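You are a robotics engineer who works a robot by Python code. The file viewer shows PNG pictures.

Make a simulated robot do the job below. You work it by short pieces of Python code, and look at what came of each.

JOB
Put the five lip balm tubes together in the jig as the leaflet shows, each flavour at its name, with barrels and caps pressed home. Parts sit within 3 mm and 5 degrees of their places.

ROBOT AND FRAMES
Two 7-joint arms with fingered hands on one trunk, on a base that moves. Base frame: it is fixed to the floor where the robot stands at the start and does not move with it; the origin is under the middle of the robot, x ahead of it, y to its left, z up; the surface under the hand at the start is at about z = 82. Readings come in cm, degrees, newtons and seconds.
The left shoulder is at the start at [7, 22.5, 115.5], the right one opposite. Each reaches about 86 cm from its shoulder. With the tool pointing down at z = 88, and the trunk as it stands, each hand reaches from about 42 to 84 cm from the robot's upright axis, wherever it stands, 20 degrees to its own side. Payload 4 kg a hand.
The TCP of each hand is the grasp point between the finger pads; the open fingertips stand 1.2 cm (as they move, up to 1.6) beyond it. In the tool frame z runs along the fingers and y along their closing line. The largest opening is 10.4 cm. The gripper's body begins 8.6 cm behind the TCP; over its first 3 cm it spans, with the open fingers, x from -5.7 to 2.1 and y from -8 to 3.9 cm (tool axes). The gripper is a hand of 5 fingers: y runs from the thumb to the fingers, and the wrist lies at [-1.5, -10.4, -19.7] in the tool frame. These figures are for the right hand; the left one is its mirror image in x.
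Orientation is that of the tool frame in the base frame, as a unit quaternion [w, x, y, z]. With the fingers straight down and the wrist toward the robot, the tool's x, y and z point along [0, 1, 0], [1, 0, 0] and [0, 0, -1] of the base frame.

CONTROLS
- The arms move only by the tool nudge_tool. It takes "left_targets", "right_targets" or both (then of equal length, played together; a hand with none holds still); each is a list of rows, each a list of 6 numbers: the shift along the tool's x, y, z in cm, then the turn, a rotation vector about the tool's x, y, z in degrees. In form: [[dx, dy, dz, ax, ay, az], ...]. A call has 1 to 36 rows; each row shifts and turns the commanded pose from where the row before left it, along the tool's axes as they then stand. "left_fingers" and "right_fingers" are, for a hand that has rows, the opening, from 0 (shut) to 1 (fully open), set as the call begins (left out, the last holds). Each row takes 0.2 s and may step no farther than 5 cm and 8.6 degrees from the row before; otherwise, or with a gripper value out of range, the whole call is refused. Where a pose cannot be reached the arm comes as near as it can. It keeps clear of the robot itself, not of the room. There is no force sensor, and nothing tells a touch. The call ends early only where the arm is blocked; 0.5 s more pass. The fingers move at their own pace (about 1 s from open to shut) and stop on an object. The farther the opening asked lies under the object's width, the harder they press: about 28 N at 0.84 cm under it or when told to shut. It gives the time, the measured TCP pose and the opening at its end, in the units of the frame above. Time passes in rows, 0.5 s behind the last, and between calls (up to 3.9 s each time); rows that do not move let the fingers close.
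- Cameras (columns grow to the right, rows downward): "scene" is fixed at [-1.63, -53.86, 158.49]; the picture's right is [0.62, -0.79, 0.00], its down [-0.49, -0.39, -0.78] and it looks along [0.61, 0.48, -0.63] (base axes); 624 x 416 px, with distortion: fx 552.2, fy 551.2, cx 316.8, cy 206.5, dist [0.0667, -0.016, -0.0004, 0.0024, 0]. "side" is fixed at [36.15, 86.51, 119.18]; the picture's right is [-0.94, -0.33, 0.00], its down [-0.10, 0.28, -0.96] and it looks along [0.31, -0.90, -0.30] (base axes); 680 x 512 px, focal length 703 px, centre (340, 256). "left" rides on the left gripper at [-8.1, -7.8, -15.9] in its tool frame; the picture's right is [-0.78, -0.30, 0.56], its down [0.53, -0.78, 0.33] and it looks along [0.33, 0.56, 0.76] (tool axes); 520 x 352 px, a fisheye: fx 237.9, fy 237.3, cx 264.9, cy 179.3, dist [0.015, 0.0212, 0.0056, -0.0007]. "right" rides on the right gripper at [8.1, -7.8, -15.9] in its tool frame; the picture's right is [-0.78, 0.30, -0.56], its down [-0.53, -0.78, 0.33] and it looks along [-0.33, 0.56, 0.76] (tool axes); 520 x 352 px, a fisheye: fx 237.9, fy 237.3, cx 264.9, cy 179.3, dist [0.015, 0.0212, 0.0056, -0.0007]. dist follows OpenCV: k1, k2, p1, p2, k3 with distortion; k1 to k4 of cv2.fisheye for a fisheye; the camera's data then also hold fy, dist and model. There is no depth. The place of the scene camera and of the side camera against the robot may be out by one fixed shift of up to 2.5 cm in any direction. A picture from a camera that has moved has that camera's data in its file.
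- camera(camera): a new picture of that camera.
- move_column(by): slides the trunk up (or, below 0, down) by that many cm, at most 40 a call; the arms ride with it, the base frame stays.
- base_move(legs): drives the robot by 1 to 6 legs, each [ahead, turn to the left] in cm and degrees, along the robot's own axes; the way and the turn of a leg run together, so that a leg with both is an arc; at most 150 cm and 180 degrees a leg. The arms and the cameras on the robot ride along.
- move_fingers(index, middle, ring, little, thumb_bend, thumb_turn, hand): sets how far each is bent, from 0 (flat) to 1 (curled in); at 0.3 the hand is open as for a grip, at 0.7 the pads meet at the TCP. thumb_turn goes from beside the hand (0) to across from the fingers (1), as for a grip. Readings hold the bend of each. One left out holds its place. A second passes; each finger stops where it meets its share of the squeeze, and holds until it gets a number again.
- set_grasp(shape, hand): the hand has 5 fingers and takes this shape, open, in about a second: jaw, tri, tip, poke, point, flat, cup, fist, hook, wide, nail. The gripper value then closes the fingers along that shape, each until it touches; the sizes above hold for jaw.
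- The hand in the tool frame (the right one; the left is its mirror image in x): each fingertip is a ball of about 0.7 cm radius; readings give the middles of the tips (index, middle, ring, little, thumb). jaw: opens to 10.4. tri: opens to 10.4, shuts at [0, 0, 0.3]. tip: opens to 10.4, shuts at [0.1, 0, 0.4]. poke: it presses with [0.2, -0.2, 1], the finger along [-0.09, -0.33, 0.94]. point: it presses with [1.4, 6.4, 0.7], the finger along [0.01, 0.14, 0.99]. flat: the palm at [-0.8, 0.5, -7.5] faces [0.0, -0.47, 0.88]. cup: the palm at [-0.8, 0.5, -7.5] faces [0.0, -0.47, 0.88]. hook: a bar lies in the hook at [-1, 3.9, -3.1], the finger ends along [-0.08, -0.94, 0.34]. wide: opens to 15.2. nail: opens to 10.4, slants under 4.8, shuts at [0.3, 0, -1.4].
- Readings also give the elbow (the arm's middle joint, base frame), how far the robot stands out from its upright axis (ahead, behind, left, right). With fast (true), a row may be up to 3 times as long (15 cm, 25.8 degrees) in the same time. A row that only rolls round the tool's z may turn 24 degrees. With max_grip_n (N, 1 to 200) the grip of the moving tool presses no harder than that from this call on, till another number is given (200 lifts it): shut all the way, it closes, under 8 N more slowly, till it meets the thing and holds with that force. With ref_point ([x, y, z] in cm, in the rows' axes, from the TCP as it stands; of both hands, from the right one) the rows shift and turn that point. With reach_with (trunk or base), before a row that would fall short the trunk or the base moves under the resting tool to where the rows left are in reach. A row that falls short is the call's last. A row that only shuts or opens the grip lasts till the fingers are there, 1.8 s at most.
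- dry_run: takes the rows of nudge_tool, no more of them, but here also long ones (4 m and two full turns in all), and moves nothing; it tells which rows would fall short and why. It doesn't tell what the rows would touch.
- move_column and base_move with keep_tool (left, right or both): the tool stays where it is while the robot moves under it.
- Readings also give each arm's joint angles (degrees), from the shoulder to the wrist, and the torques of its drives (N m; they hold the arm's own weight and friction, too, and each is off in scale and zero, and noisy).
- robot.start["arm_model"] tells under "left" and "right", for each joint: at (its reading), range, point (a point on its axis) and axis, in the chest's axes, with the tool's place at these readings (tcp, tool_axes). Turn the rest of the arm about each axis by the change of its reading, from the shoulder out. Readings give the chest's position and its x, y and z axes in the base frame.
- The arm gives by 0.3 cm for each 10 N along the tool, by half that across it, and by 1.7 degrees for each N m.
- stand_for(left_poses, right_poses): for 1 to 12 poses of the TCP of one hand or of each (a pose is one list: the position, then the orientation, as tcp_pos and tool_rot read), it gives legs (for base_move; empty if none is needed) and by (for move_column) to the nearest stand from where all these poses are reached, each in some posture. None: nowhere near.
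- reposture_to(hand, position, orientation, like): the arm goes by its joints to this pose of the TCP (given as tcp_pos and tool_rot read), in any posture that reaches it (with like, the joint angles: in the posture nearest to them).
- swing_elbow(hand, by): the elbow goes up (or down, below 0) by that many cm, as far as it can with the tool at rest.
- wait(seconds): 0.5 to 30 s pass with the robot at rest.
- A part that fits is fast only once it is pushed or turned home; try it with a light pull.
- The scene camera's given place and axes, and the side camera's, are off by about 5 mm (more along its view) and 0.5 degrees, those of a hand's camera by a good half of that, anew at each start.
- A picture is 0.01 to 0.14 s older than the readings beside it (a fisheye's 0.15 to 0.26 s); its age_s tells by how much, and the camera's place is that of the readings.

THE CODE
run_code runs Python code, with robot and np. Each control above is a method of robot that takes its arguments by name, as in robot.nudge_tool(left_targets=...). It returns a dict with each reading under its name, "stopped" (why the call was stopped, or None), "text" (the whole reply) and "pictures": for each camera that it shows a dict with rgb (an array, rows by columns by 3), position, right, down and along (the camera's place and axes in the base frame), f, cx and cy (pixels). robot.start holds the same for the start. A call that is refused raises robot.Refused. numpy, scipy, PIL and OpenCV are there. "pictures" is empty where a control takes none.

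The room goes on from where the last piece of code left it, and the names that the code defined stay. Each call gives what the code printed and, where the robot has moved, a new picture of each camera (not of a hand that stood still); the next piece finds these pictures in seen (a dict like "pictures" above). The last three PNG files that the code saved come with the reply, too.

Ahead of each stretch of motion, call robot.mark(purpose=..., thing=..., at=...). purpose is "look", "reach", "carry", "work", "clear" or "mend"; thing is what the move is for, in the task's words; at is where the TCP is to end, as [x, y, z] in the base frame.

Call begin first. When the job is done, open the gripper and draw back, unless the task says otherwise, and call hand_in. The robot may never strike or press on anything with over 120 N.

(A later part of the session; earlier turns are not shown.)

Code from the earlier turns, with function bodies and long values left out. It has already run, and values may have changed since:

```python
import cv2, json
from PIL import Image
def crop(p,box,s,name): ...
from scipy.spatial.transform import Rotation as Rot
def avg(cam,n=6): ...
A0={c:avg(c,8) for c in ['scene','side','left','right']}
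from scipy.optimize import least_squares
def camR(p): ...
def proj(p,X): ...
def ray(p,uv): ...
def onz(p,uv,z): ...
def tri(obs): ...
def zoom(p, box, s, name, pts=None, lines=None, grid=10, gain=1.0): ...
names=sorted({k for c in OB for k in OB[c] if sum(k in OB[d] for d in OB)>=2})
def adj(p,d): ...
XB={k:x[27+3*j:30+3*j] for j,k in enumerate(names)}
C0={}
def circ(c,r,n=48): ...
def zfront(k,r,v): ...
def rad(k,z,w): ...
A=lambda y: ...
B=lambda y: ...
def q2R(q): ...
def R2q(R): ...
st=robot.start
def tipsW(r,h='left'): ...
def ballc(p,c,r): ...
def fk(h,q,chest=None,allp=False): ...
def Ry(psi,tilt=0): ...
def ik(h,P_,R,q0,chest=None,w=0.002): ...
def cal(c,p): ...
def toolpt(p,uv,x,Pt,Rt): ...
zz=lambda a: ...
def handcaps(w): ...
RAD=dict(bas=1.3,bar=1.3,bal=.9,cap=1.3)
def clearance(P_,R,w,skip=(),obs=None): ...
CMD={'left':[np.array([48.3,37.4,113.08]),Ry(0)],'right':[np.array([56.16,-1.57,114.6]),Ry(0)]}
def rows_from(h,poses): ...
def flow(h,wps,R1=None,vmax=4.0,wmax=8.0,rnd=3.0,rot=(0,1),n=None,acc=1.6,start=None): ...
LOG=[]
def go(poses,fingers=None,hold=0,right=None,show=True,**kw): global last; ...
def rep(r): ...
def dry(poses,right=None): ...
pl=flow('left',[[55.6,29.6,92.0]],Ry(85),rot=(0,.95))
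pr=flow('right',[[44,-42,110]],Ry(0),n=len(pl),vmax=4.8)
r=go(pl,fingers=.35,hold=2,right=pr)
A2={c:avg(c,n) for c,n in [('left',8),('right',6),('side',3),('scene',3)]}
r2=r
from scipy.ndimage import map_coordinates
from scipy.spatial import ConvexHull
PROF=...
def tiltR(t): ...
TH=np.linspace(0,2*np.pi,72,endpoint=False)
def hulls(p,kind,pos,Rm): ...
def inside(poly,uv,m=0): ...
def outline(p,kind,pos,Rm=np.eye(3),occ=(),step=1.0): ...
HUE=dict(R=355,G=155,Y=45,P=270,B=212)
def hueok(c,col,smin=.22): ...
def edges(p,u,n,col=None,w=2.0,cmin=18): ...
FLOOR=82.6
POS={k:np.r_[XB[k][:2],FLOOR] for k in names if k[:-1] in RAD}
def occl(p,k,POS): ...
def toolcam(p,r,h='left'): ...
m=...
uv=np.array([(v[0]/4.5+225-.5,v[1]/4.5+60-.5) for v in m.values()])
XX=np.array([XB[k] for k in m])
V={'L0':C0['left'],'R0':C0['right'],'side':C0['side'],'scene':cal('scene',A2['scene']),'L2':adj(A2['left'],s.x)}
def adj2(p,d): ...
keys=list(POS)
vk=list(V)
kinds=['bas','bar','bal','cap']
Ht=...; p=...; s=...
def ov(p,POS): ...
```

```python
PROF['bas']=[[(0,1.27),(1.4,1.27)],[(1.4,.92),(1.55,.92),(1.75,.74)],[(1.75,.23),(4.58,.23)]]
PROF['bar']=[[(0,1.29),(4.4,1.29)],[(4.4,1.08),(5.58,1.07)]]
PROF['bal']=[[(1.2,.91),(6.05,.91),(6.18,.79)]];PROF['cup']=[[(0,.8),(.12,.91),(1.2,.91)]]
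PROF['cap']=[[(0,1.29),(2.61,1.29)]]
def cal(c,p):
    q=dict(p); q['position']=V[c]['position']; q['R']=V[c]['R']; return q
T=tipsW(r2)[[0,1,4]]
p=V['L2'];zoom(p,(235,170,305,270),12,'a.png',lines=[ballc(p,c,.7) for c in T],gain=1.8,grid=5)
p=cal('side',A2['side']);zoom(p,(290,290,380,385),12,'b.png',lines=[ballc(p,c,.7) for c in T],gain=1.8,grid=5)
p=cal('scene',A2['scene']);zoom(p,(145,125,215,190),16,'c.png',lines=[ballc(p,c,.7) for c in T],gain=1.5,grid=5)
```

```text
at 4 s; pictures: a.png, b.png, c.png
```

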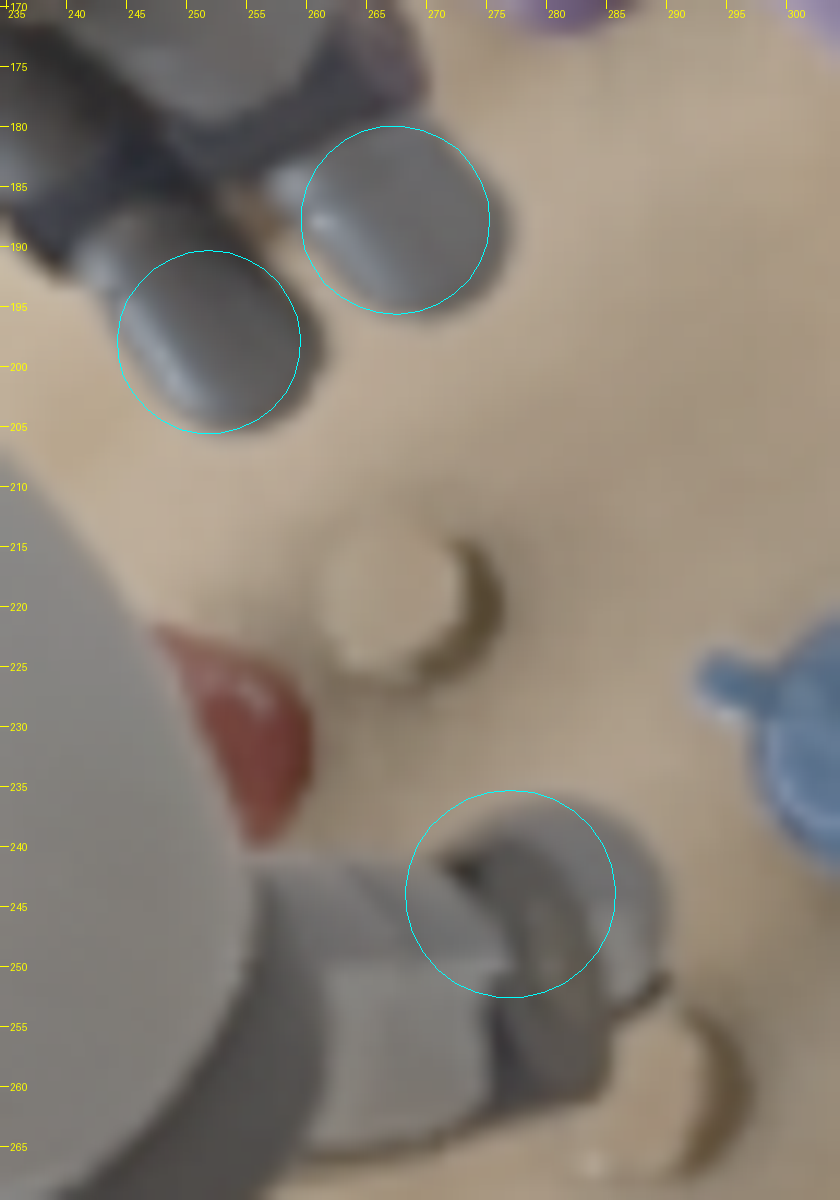

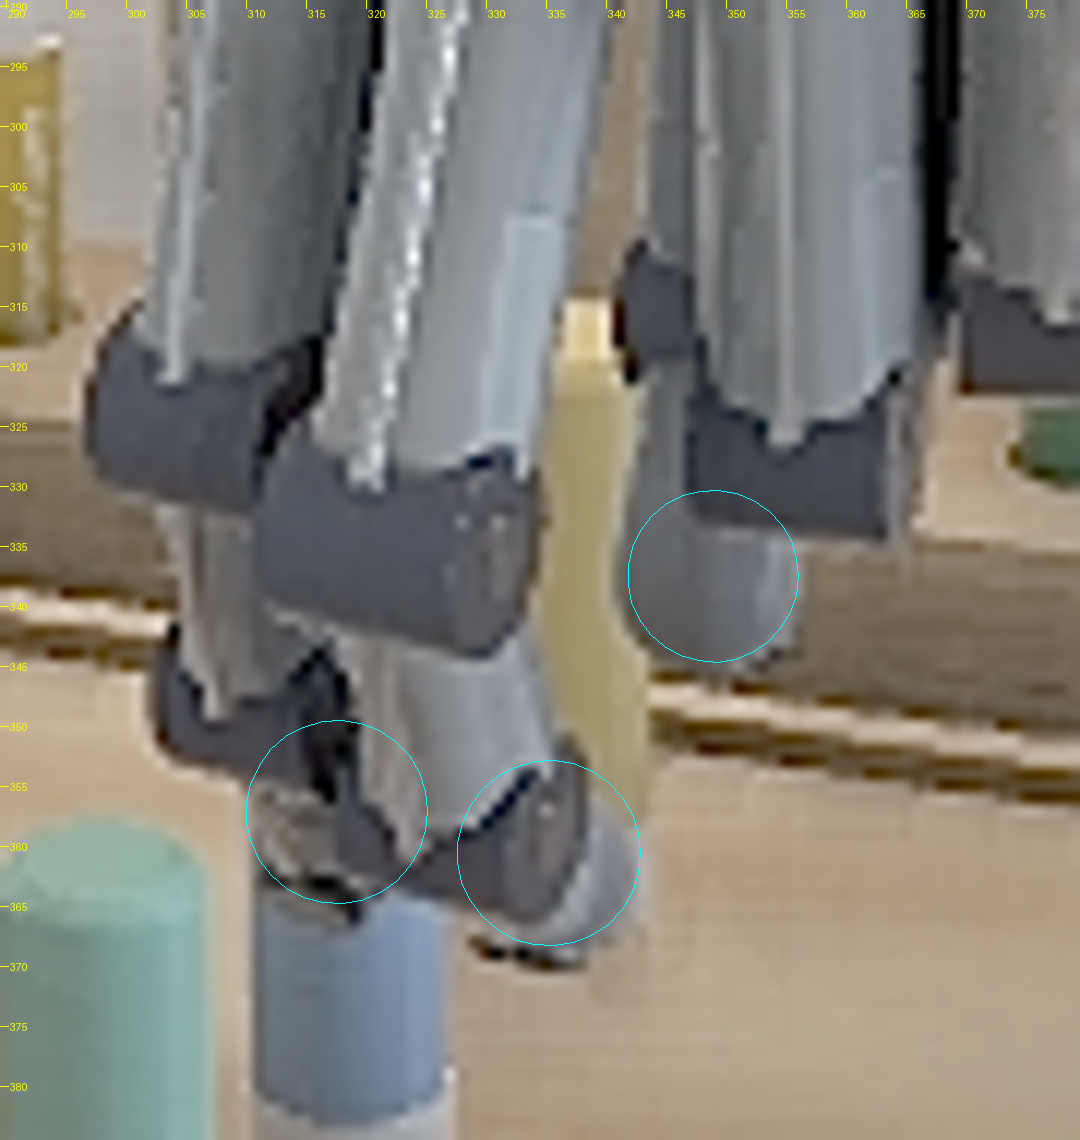

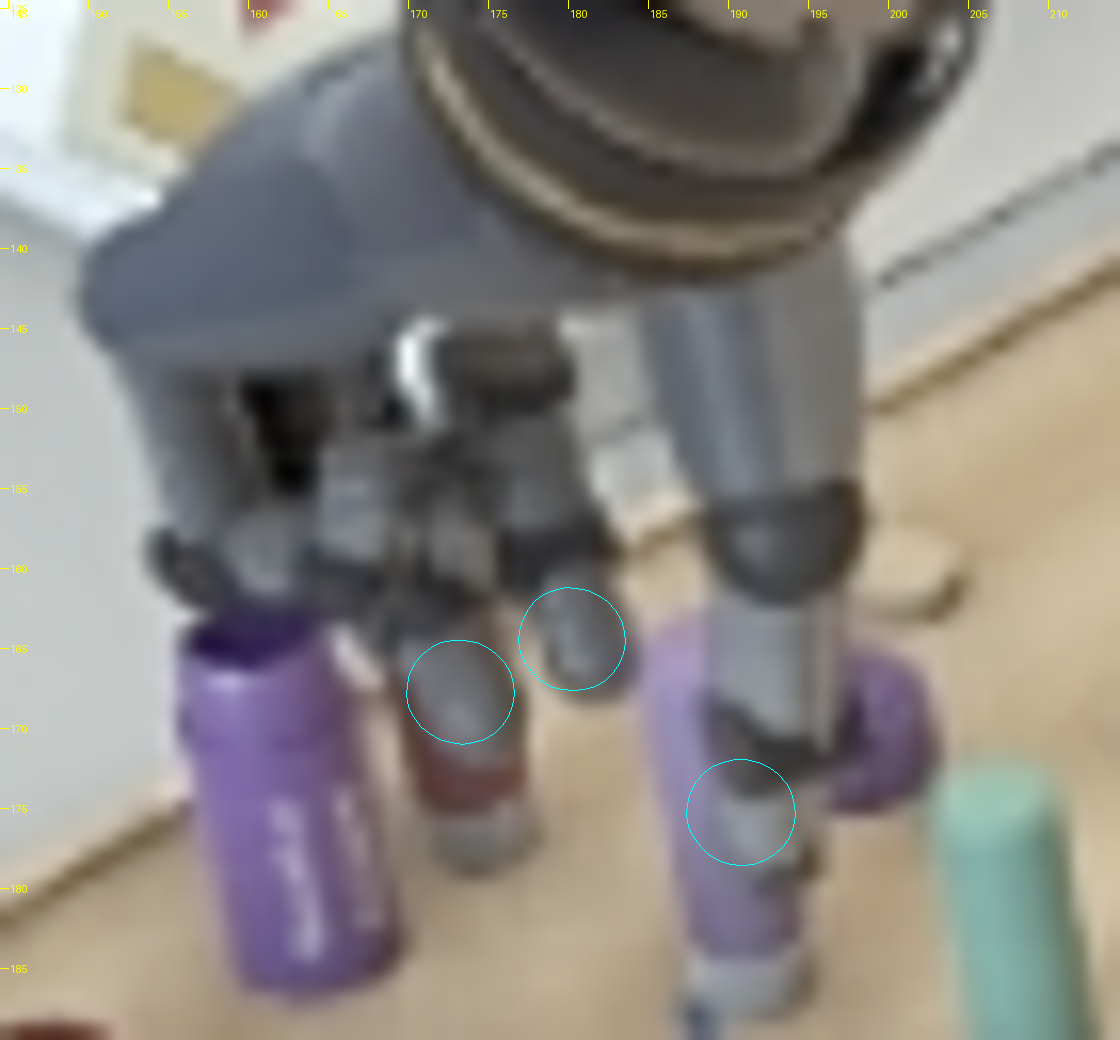

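```python
Pw=np.array([55.45,29.63,91.87]);Rw=Ry(85)
HE=[(V['L2']['position']-Pw)@Rw, V['L2']['R']@Rw]
print(HE)
def tool_from_cam(p):
    R=p['R'].T@HE[1]; return p['position']-R@HE[0],R
def cam_from_tool(p,P_,R):
    q=dict(p);q['position']=P_+R@HE[0];q['R']=HE[1]@R.T;return q
a,b=tool_from_cam(V['L0']);print(a,np.degrees(Rot.from_matrix(b@Ry(0).T).as_rotvec()))
CMD['left'][0]=Pw.copy()
def gp(k,psi,z,dy=.11): return np.r_[POS[k][:2],z]-Ry(psi)[:,1]*dy
g=gp('basB',85,84.0)
r=go(flow('left',[np.r_[g[:2],89.5],g],vmax=2.5,acc=.8),hold=1)
A3={c:avg(c,n) for c,n in [('left',5),('side',2)]}
p=cam_from_tool(A3['left'],*CMD['left']);zoom(p,(200,120,400,300),6,'a.png',lines=ov(p,POS),gain=1.4)
p=cal('side',A3['side']);zoom(p,(270,330,430,460),8,'b.png',gain=1.4)
```

```text
[array([ -8.04994884,  -8.49702031, -16.23080432]), array([[-0.77668999, -0.29940032,  0.55417696],
       [ 0.53721538, -0.77422095,  0.33463646],
       [ 0.32886515,  0.55762118,  0.76217212]])]
[ 48.67811616  37.7235316  112.74423058] [-0.25447654  0.33055008  0.05568246]
t 5.8 cmd [55.61 29.48 84.  ] err [-0.1   0.17  0.02] [ 0.1 -0.  -0.3] w 3.64 stop None
   tips [[-0.92, 2.55, 0.4], [0.88, 2.55, 0.38], [0.01, -2.54, 0.31]] q [84.8, 39.5, -102.5, 91.5, 60.9, -102.5, 138.4] tq [14.55, 0.02, 5.09, -0.57, -0.43, -0.78, 0.13] chest 115.22
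at 6 s; pictures: scene, left, side, a.png, b.png
```

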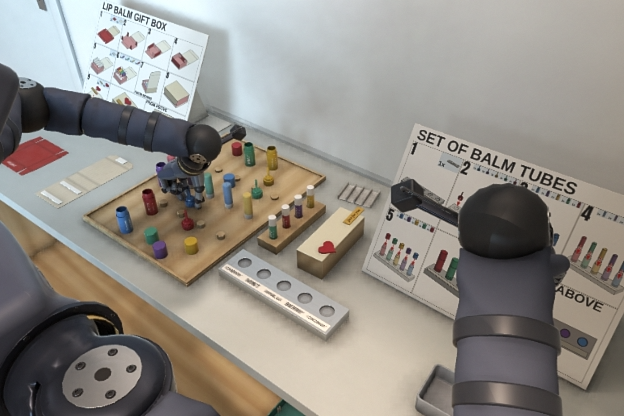

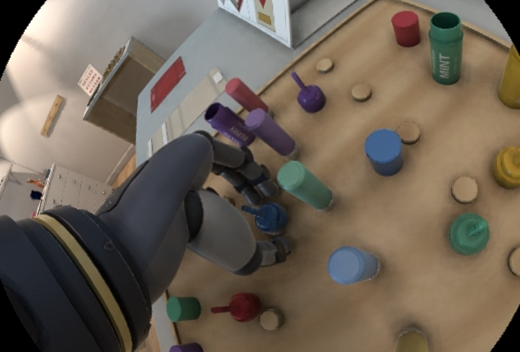

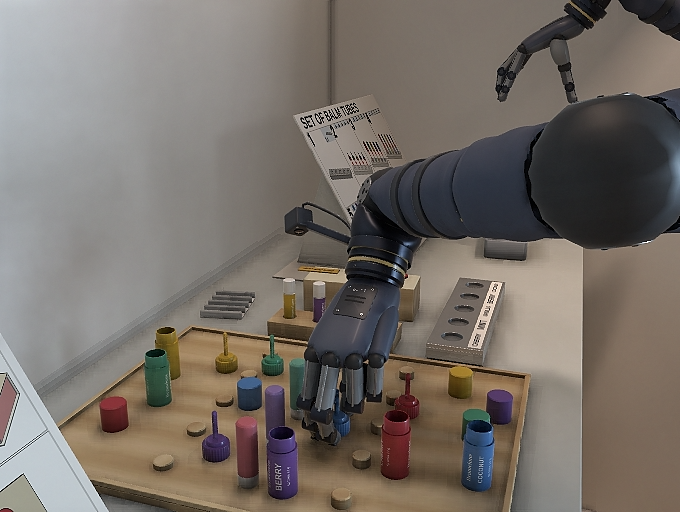

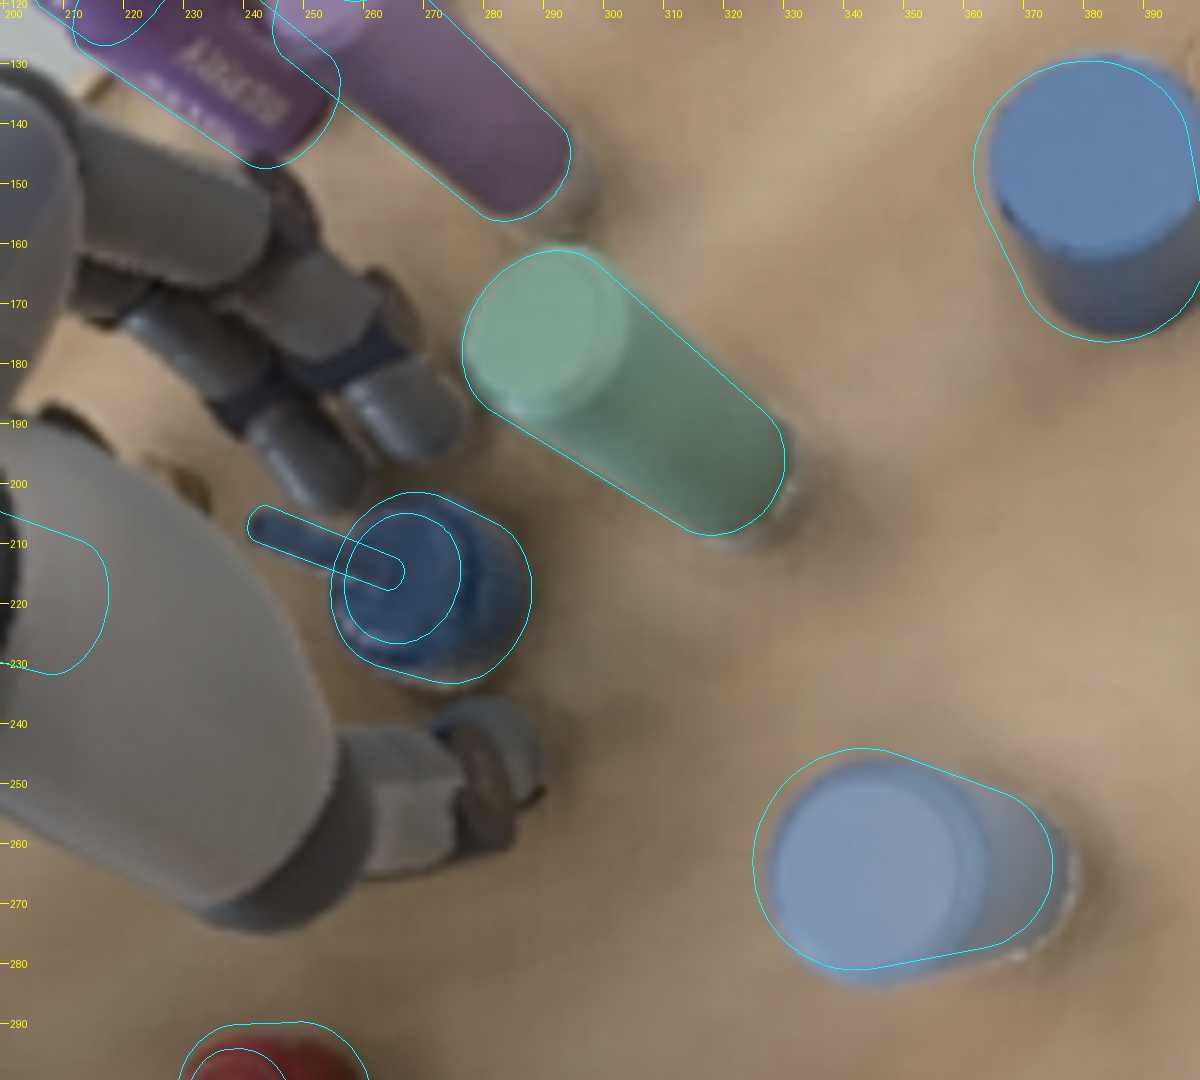

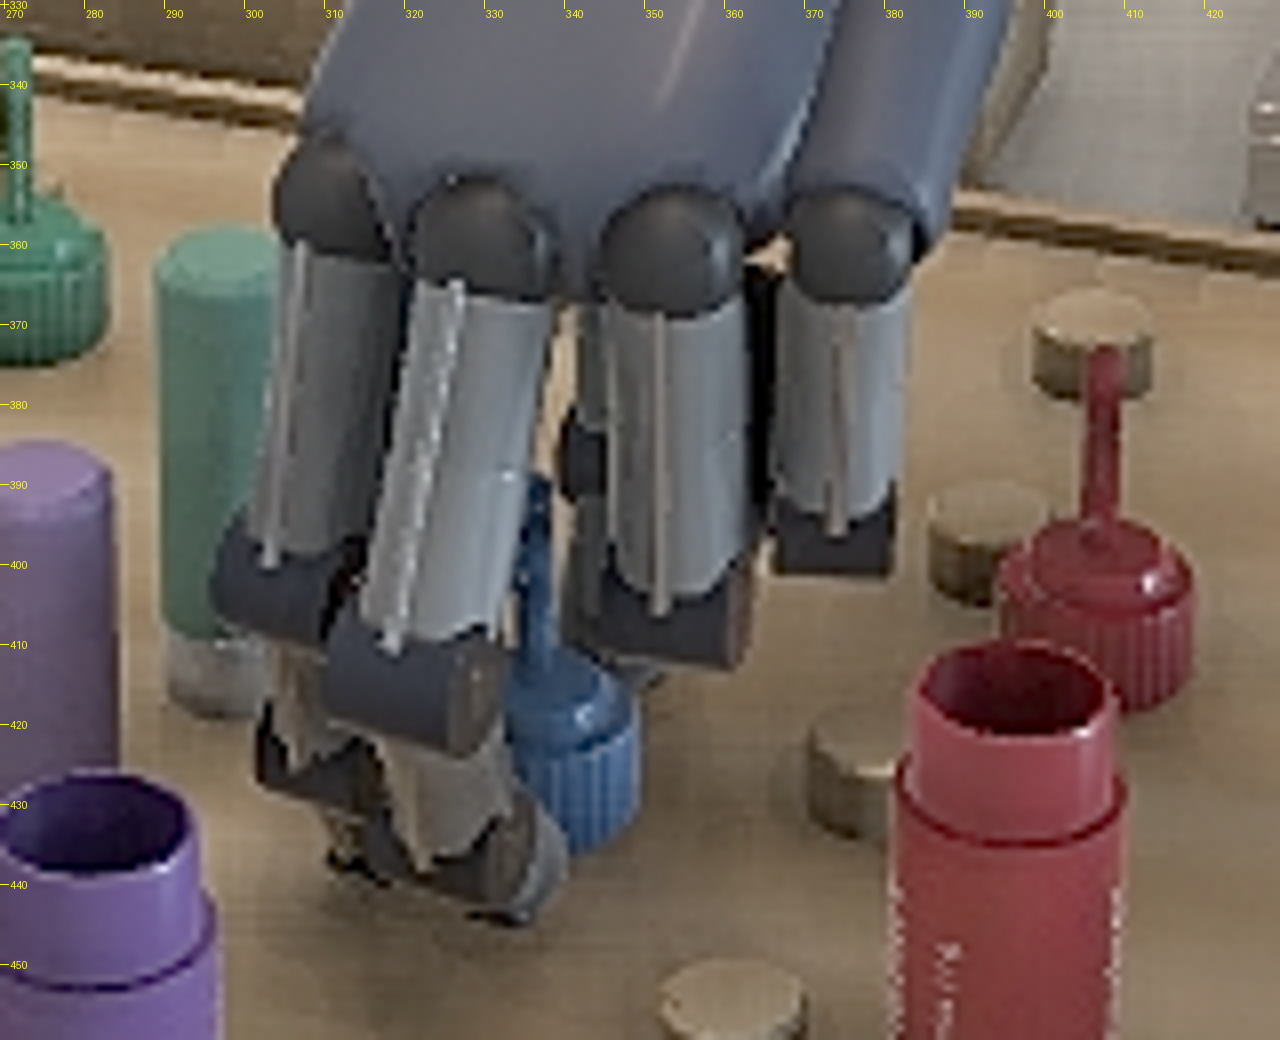

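```python
def pnp(p,POS,skip=(),sp=.3,sr=.3,ws=(5,3.5,2,2),verbose=True):
    p0=p;d=np.zeros(6)
    for w in ws:
        p=adj2(p0,d);W=[];U=[];N=[]
        for k in POS:
            if k in skip:continue
            c=proj(p,POS[k])[0]
            if not(-10<c[0]<530 and -10<c[1]<360) or ((POS[k]-p['position'])@p['R'][2])<3:continue
            L,u,n=outline(p,k[:3],POS[k],occ=occl(p,k,POS),step=1.5)
            if len(u)<3:continue
            off,ok=edges(p,u,n,k[-1],w=w);ok&=np.hypot(L[:,0],L[:,1])>.5
            W.append(L[ok]+POS[k]);U.append((u+n*off[:,None])[ok]);N.append(n[ok])
        W,U,N=map(np.concatenate,(W,U,N))
        f=lambda x:np.r_[(((proj(adj2(p0,x[:6]),W)-U)*N).sum(1)+x[6])/.3,x[:3]/sp,x[3:6]/sr,x[6]/.1]
        s=least_squares(f,np.r_[d,0],loss='cauchy');d=s.x[:6]
    if verbose:print('pnp n',len(W),'med',round(np.median(np.abs(s.fun))*.3,3),'d',np.round(s.x,2))
    return adj2(p0,d)
p3=pnp(cam_from_tool(A3['left'],*CMD['left']),POS)
a,b=tool_from_cam(p3);print(a-CMD['left'][0],np.degrees(Rot.from_matrix(b@CMD['left'][1].T).as_rotvec()))
zoom(p3,(160,0,520,352),3.5,'a.png',lines=ov(p3,POS),gain=1.4)
print(toolcam(A3['left'],r))
```

```text
pnp n 772 med 0.161 d [-0.12  0.21 -0.32 -0.02  0.08 -0.17 -0.15]
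[-0.11910278  0.2244671  -0.31335781] [-0.02258697  0.08080053 -0.16658242]
(array([ -8.16366693,  -7.70050566, -15.95616667]), array([[-0.7756155 , -0.29763801,  0.55662574],
       [ 0.53605049, -0.77620649,  0.33189359],
       [ 0.33327237,  0.55580131,  0.76158678]]))
at 6 s; pictures: a.png
```

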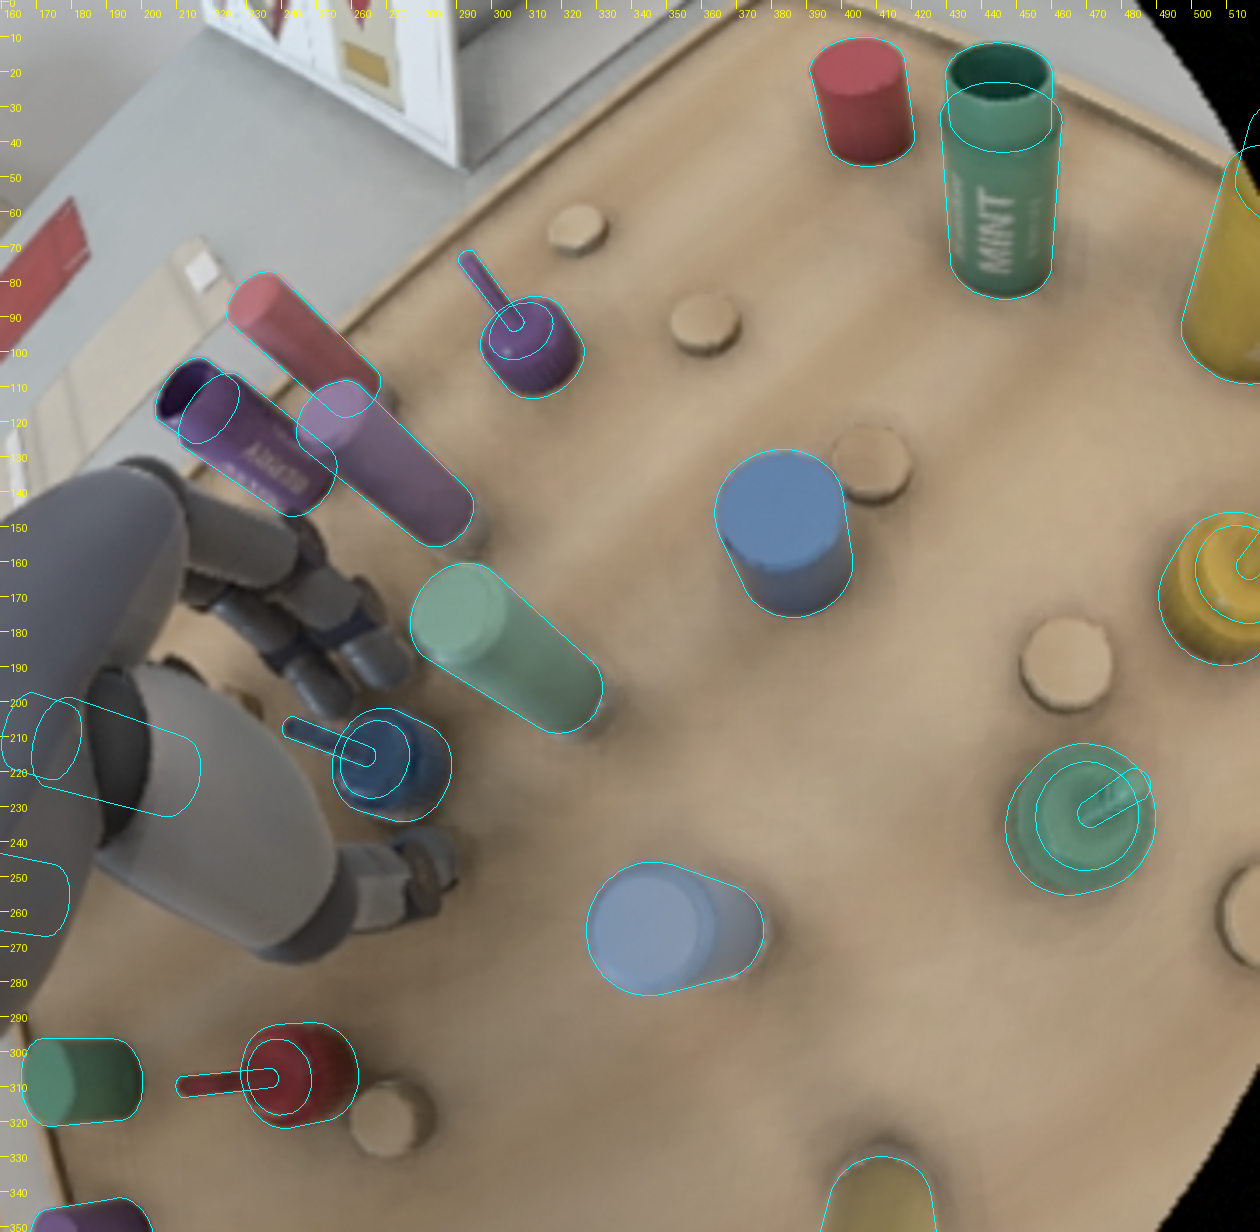

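```python
ps=V['side']
for nm,pt,u2,u3 in [('nail',(.9,3.1,.9),(530/12+290-.5,960/12+290-.5),(505/8+270-.5,917/8+330-.5)),('ringPIP',(3.2,3.4,-2.8),(885/12+290-.5,542/12+290-.5),(735/8+270-.5,668/8+330-.5))]:
    a=proj(ps,Pw+Rw@pt)[0];b=proj(ps,CMD['left'][0]+Rw@pt)[0];print(nm,b-a,np.array(u3)-u2)
V['L3']=p3
def bundle(V,POS,its=2,intr=False):
    keys=list(POS);vk=list(V);nv=len(vk);nk=len(keys)
    for it in range(its):
        data=[]
        for v in vk:
            p=V[v]
            for k in keys:
                c=proj(p,POS[k])[0]
                if not(0<c[0]<p['rgb'].shape[1] and 0<c[1]<p['rgb'].shape[0]):continue
                L,u,n=outline(p,k[:3],POS[k],occ=occl(p,k,POS))
                if len(u)<3:continue
                off,ok=edges(p,u,n,k[-1]);ok&=np.hypot(L[:,0],L[:,1])>.5
                if ok.sum()>3:data.append((vk.index(v),keys.index(k),L[ok],(u+n*off[:,None])[ok],n[ok]))
        o1=6*nv;o2=o1+nv;o3=o2+2*nk;o4=o3+12
        def mk(x):
            Q=[adj2(V[v],x[6*i:6*i+6]) for i,v in enumerate(vk)]
            for q,v in zip(Q,vk):
                if v[0]=='L':
                    q['f']=q['f']*(1+x[o4]/100);q['fy']=q['fy']*(1+x[o4+1]/100);q['cx']=q['cx']+x[o4+2];q['cy']=q['cy']+x[o4+3];q['dist']=q['dist']+[x[o4+4]/100,0,0,0]
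            return Q
        def res(x):
            dl=x[o1:o2];dp=x[o2:o3].reshape(nk,2);ds=x[o3:o4].reshape(4,3);out=[];Q=mk(x)
            for vi,ki,L,u,n in data:
                k=keys[ki];a=ds[kinds.index(k[:3])];rr=np.hypot(L[:,0],L[:,1])[:,None]
                W=np.c_[L[:,:2]*(1+a[0]/rr),L[:,2]+a[1]*L[:,2]/Ht[k[:3]]+(a[2] if k[:3]=='bal' else 0)]+POS[k]+np.r_[dp[ki],0]
                out.append((((proj(Q[vi],W)-u)*n).sum(1)+dl[vi])/.3)
            PP={k:POS[k][:2]+dp[i] for i,k in enumerate(keys)}
            out+=[[(np.linalg.norm(PP['balR']-PP['balY'])-24)/.002],dp.mean(0)/.001,dp.ravel(),ds.ravel()/.1,x[:o1],x[o4:]/(1. if intr else 1e-3)]
            return np.concatenate(out)
        s=least_squares(res,np.zeros(o4+5),loss='soft_l1',max_nfev=15);x=s.x
        V=dict(zip(vk,mk(x)));POS={k:POS[k]+np.r_[x[o2+2*i:o2+2*i+2],0] for i,k in enumerate(keys)}
        print(it,len(s.fun),round(np.median(np.abs(s.fun))*.3,4),round(s.cost),'dil',np.round(x[o1:o2],2),'shape',np.round(x[o3:o4].reshape(4,3),3).tolist(),'intr',np.round(x[o4:],2))
    return V,POS
for intr in (False,True):
    V_,POS_=bundle(V,POS,2,intr)
    print('L3-L2',V_['L3']['position']-V_['L2']['position'],'cmd',CMD['left'][0]-Pw,'L2',V_['L2']['position']-A2['left']['position'],'L0',V_['L0']['position']-A0['left']['position'],'L3',V_['L3']['position']-A3['left']['position'])
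    if intr:Vi,POSi=V_,POS_
    else:Vn,POSn=V_,POS_
```

```text
nail [-1.14996501 74.01732608] [-1.04166667 74.625     ]
ringPIP [-2.08250159 77.89444809] [-1.875      78.33333333]
0 6746 0.1222 1667 dil [-0.12 -0.13 -0.11 -0.12 -0.16 -0.18] shape [[-0.001, -0.001, 0.0], [-0.003, 0.01, -0.0], [0.008, -0.006, 0.022], [0.0, 0.009, -0.0]] intr [-0. -0. -0.  0.  0.]
1 6732 0.1224 1661 dil [-0.12 -0.13 -0.12 -0.12 -0.16 -0.18] shape [[-0.0, -0.002, 0.0], [-0.003, 0.01, -0.0], [0.009, -0.006, 0.022], [0.0, 0.009, 0.0]] intr [-0. -0. -0.  0.  0.]
L3-L2 [ 0.02185959  0.08536717 -8.16174349] cmd [ 0.15647056 -0.15159731 -7.87      ] L2 [-0.14304739 -0.72876082  0.18631482] L0 [-0.27474776  0.25238162  0.01258915] L3 [-0.1811878  -0.67339365 -0.04542867]
0 6746 0.122 1663 dil [-0.1  -0.12 -0.09 -0.11 -0.14 -0.15] shape [[-0.002, -0.004, 0.0], [-0.005, 0.009, -0.0], [0.007, -0.008, 0.023], [-0.002, 0.007, -0.0]] intr [-0.23 -0.2   0.22  0.28  0.09]
1 6744 0.1223 1664 dil [-0.11 -0.12 -0.09 -0.11 -0.14 -0.16] shape [[-0.002, -0.005, -0.0], [-0.005, 0.008, 0.0], [0.007, -0.008, 0.023], [-0.001, 0.008, -0.0]] intr [-0.05 -0.04  0.02  0.07  0.04]
L3-L2 [ 0.03025668  0.07898461 -8.1494477 ] cmd [ 0.15647056 -0.15159731 -7.87      ] L2 [-0.16424022 -0.70403534  0.14332087] L0 [-0.22887682  0.23198675 -0.05492541] L3 [-0.19398354 -0.65505073 -0.07612683]
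at 6 s; pictures: none, as the robot has not moved
```

```python
print([(a['left']['f'],a['left']['cx'],a['left']['age_s']) for a in (A0,A2,A3)])
g2=A2['left']['f32'];g3=A3['left']['f32'];g0=A0['left']['f32']
n=lambda g:np.clip(255*(g.mean(2)/255)**.55,0,255)
im=np.stack([n(g2),n(g3),n(g0)],-1).astype(np.uint8)
zoom(im,(0,100,320,352),4.5,'a.png')
print(A2['left']['position'],A3['left']['position'],LOG[0][2]['left_tcp_pos'],LOG[1][2]['left_tcp_pos'])
for l in LOG:
    P_,R_=fk('left',l[2]['left_joint angles'],l[2]['chest position']);print(P_,np.degrees(Rot.from_matrix(R_@l[1].T).as_rotvec()))
```

```text
[(237.9, 264.9, 0.254), (237.9, 264.9, 0.255), (237.9, 264.9, 0.257)]
[ 62.87  21.17 107.89] [62.93 21.2  99.96] [55.4, 29.71, 92.02] [55.51, 29.65, 84.02]
[55.46371672 29.57917275 92.02039115] [ 0.17896076  0.01485403 -0.22616543]
[55.52337375 29.69705927 84.18471809] [ 0.18632286  0.09899405 -0.34577264]
at 6 s; pictures: a.png
```

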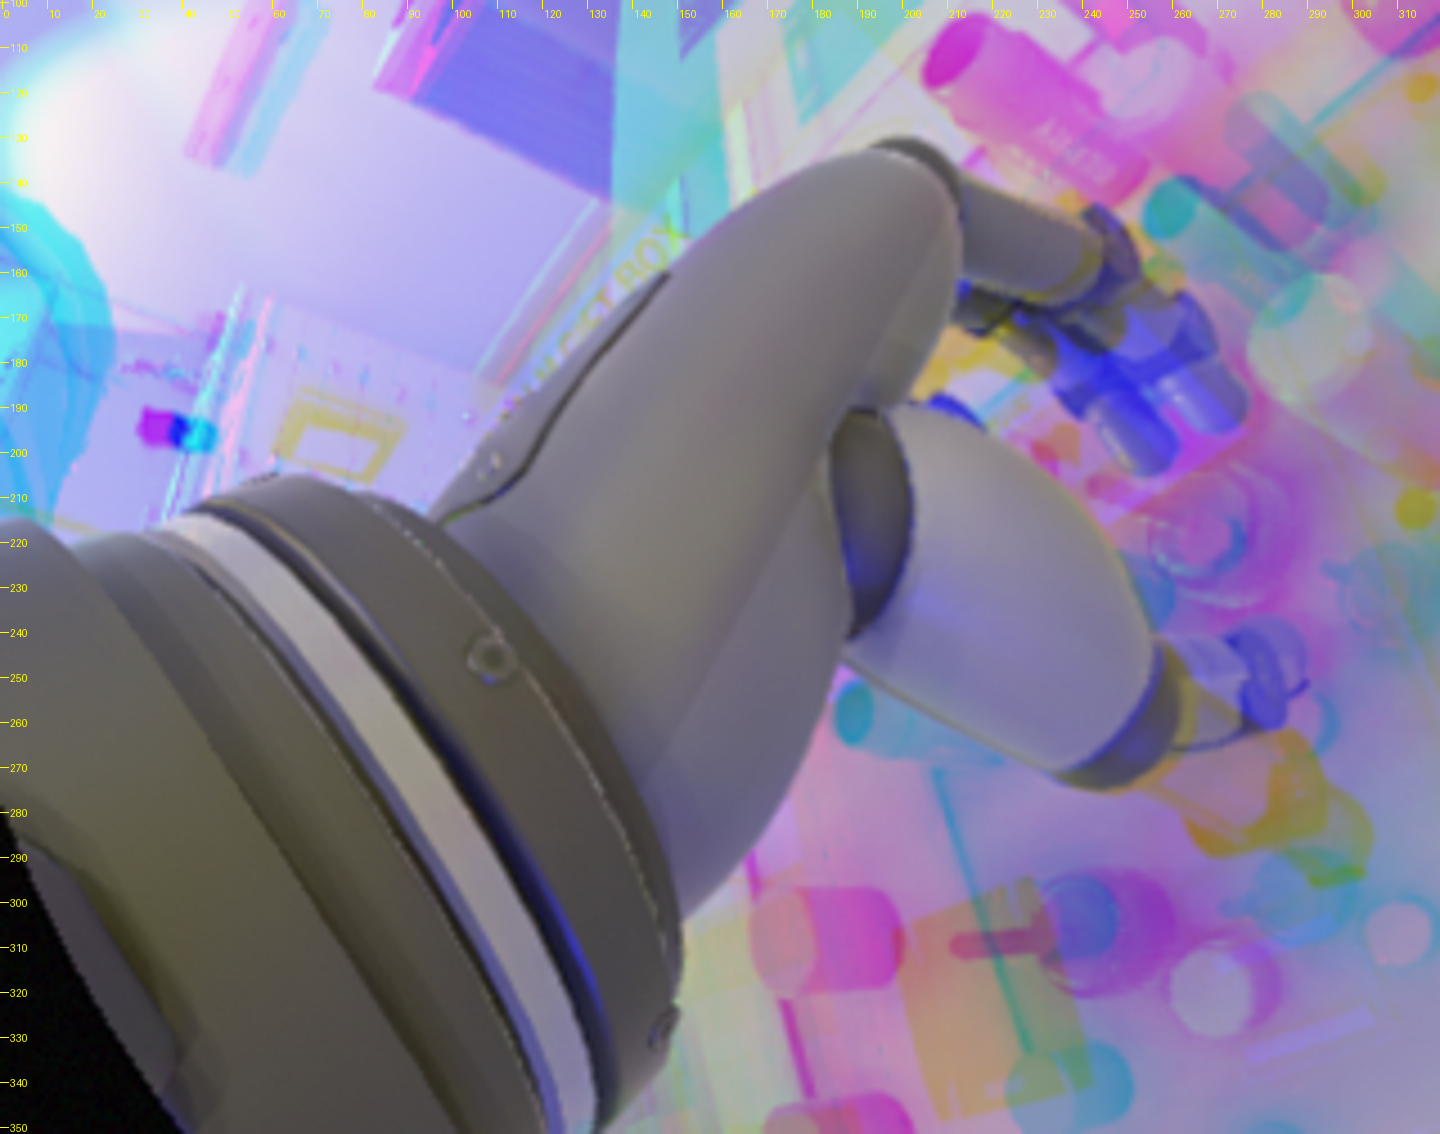

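```python
tp=np.array(r['left_fingertips'])[[0,1,4]]
ims=[]
for v,A in (('L2',A2),('L3',A3)):
    a,b=tool_from_cam(Vn[v]);print(a)
    p=dict(A['side']);p['position']=Vn['side']['position'];p['R']=Vn['side']['R']
    T=a+tp@b.T;c=proj(p,T[1])[0];c=np.round(c)
    ims.append(zoom(p,(c[0]-40,c[1]-45,c[0]+25,c[1]+20),12,None,lines=[ballc(p,c_,.7) for c_ in T],gain=1.8,grid=5))
def side_by_side(ims,name):
    W=sum(i.width for i in ims);H=max(i.height for i in ims);o=Image.new('RGB',(W,H));x=0
    for i in ims:o.paste(i,(x,0));x+=i.width
    o.save(name)
side_by_side(ims,'a.png')
print(A2['side']['age_s'],A3['side']['age_s'])
```

```text
[55.44874333 29.62380077 91.85446932]
[55.48021265 29.71136455 83.68966096]
0.111 0.112
at 6 s; pictures: a.png
```

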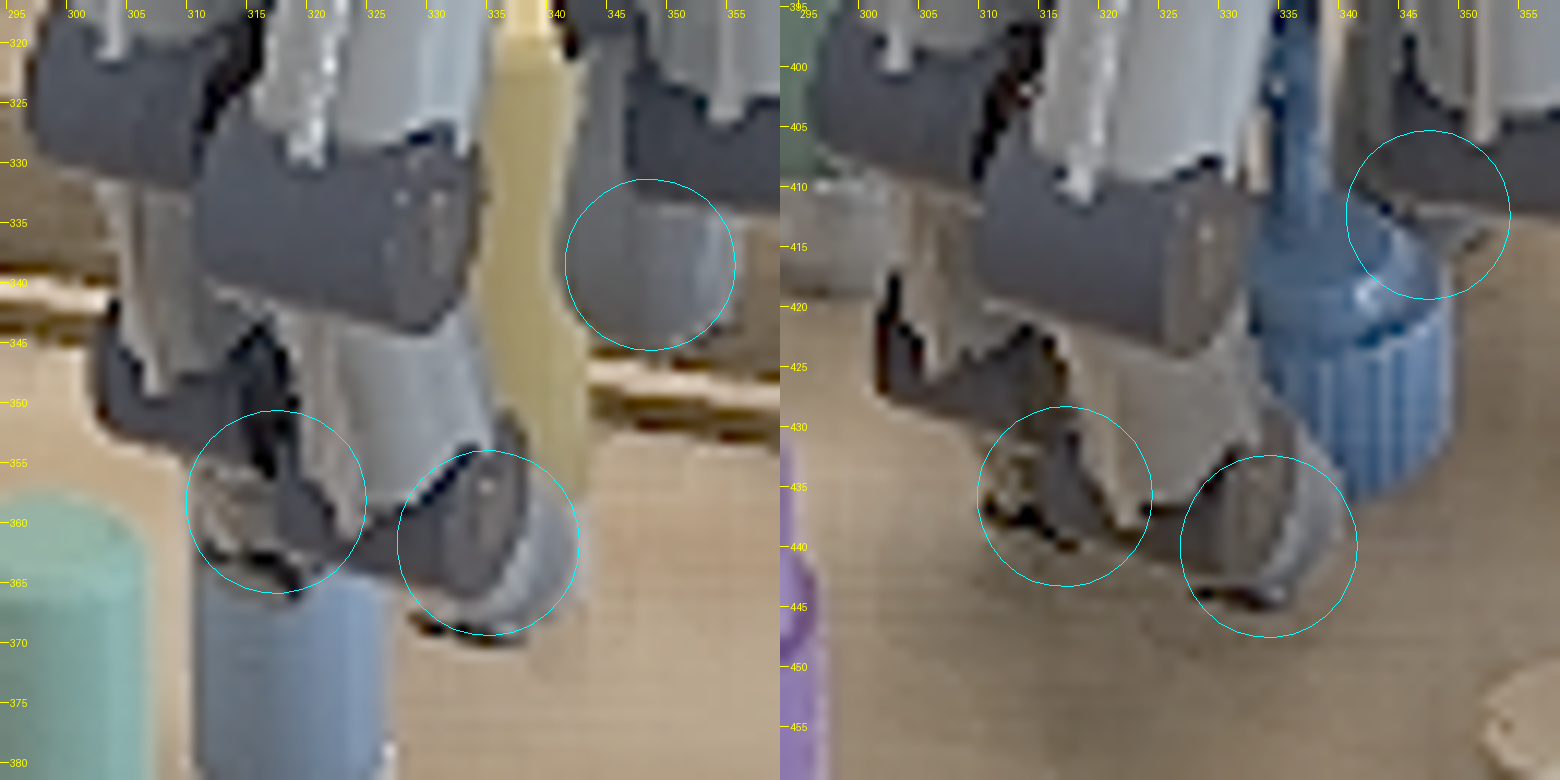

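```python
V,POS=Vn,POSn
r=go([],fingers=0,hold=3,max_grip_n=8)
A4={c:avg(c,n) for c,n in [('left',5),('side',2)]}
p4=pnp(cam_from_tool(A4['left'],*CMD['left']),POS,skip=['basB'])
a,b=tool_from_cam(p4);print(a-CMD['left'][0],np.degrees(Rot.from_matrix(b@CMD['left'][1].T).as_rotvec()))
zoom(p4,(220,160,320,270),9,'a.png',lines=ov(p4,POS),gain=1.6)
p=cal('side',A4['side']);zoom(p,(290,380,370,455),12,'b.png',gain=1.6,lines=ov(p,{'basB':POS['basB']}))
```

```text
t 7.7 cmd [55.61 29.48 84.  ] err [-0.1   0.16  0.02] [ 0.1 -0.  -0.3] w 2.01 stop None
   tips [[-0.83, 1.52, 0.43], [0.91, 1.57, 0.37], [-0.16, -1.88, 0.26]] q [84.8, 39.5, -102.5, 91.5, 60.9, -102.5, 138.4] tq [14.95, 0.54, 4.82, -0.35, -0.43, -0.67, 0.11] chest 115.22
pnp n 741 med 0.141 d [-0.12  0.16 -0.32  0.03  0.09 -0.15 -0.15]
[-0.12028024  0.1849655  -0.30061535] [ 0.02842319  0.08810049 -0.15170965]
at 8 s; pictures: scene, left, side, a.png, b.png
```

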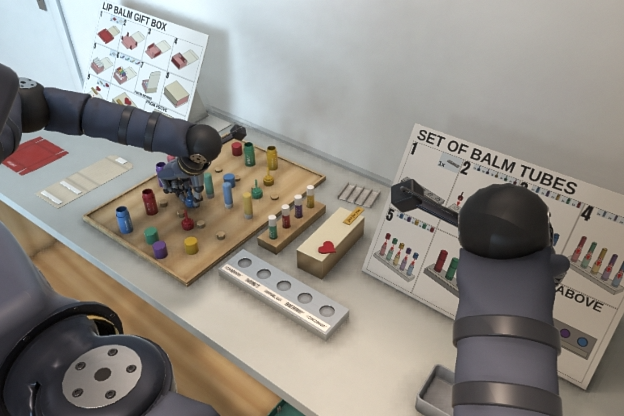

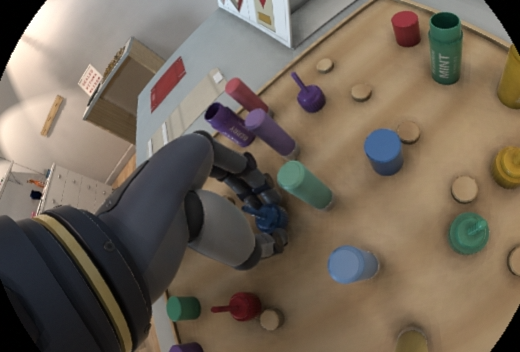

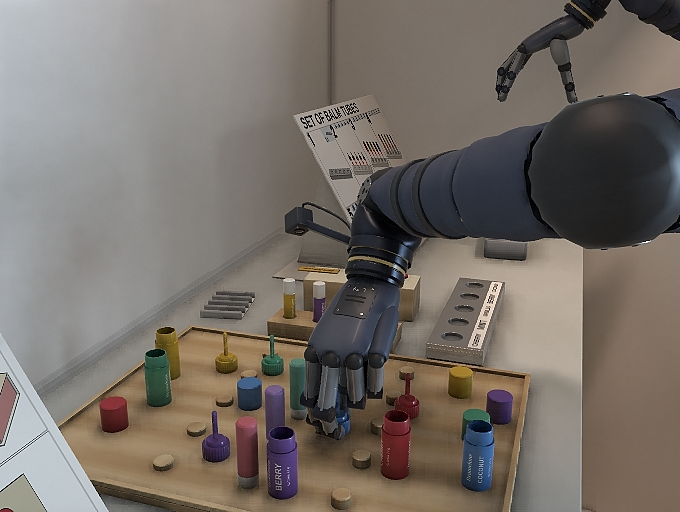

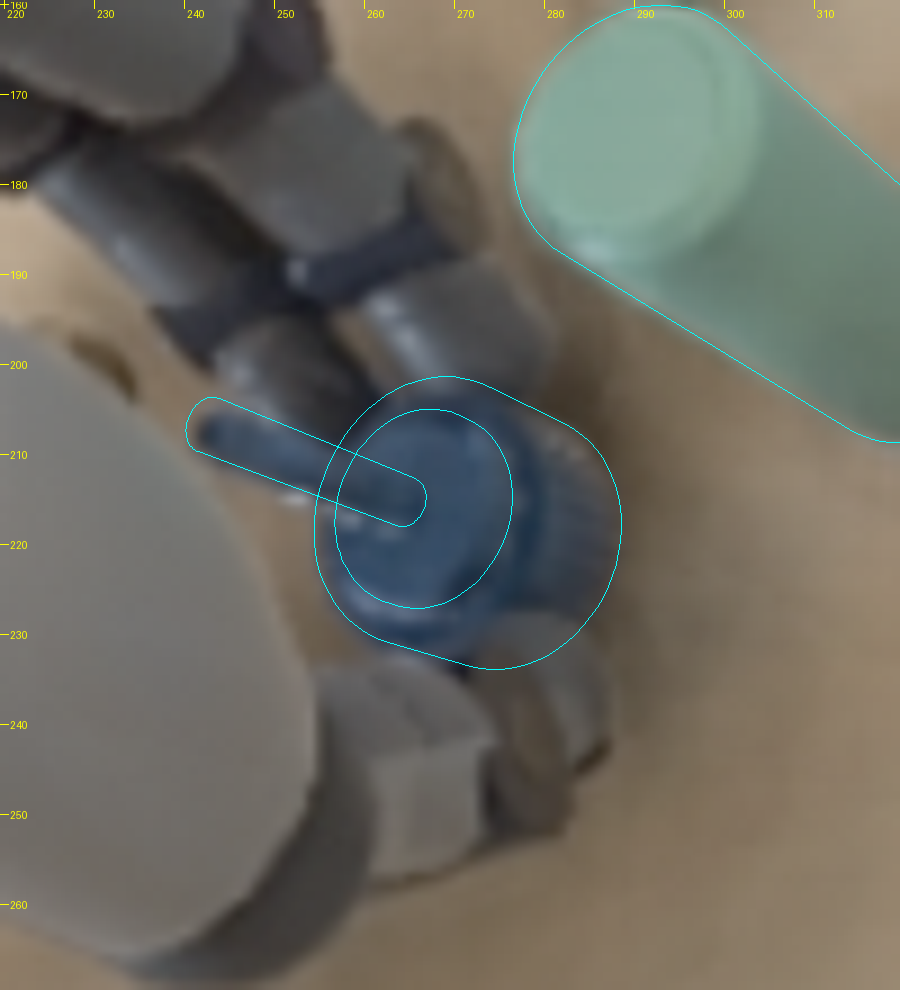

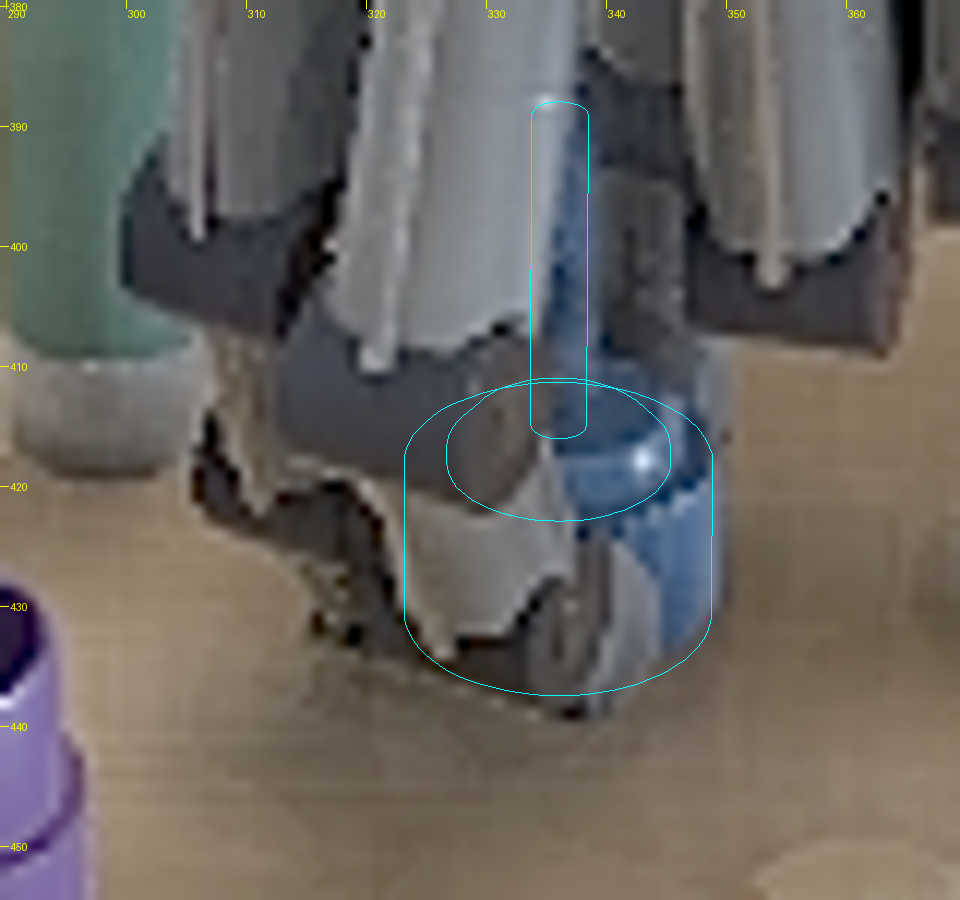

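```python
H0=np.array([XB['h%d'%i] for i in range(1,6)])
p=cal('scene',A2['scene']);zoom(p,(215,245,355,345),10,'a.png',lines=[proj(p,circ(h,1.4)) for h in H0],grid=10)
p=V['R0'];zoom(p,(95,240,235,340),10,'b.png',lines=[proj(p,circ(h,1.4)) for h in H0],grid=10,gain=.6)
p=V['side'];zoom(p,(415,270,510,370),12,'c.png',lines=[proj(p,circ(h,1.4)) for h in H0],grid=10,gain=1.2)
```

```text
at 8 s; pictures: a.png, b.png, c.png
```

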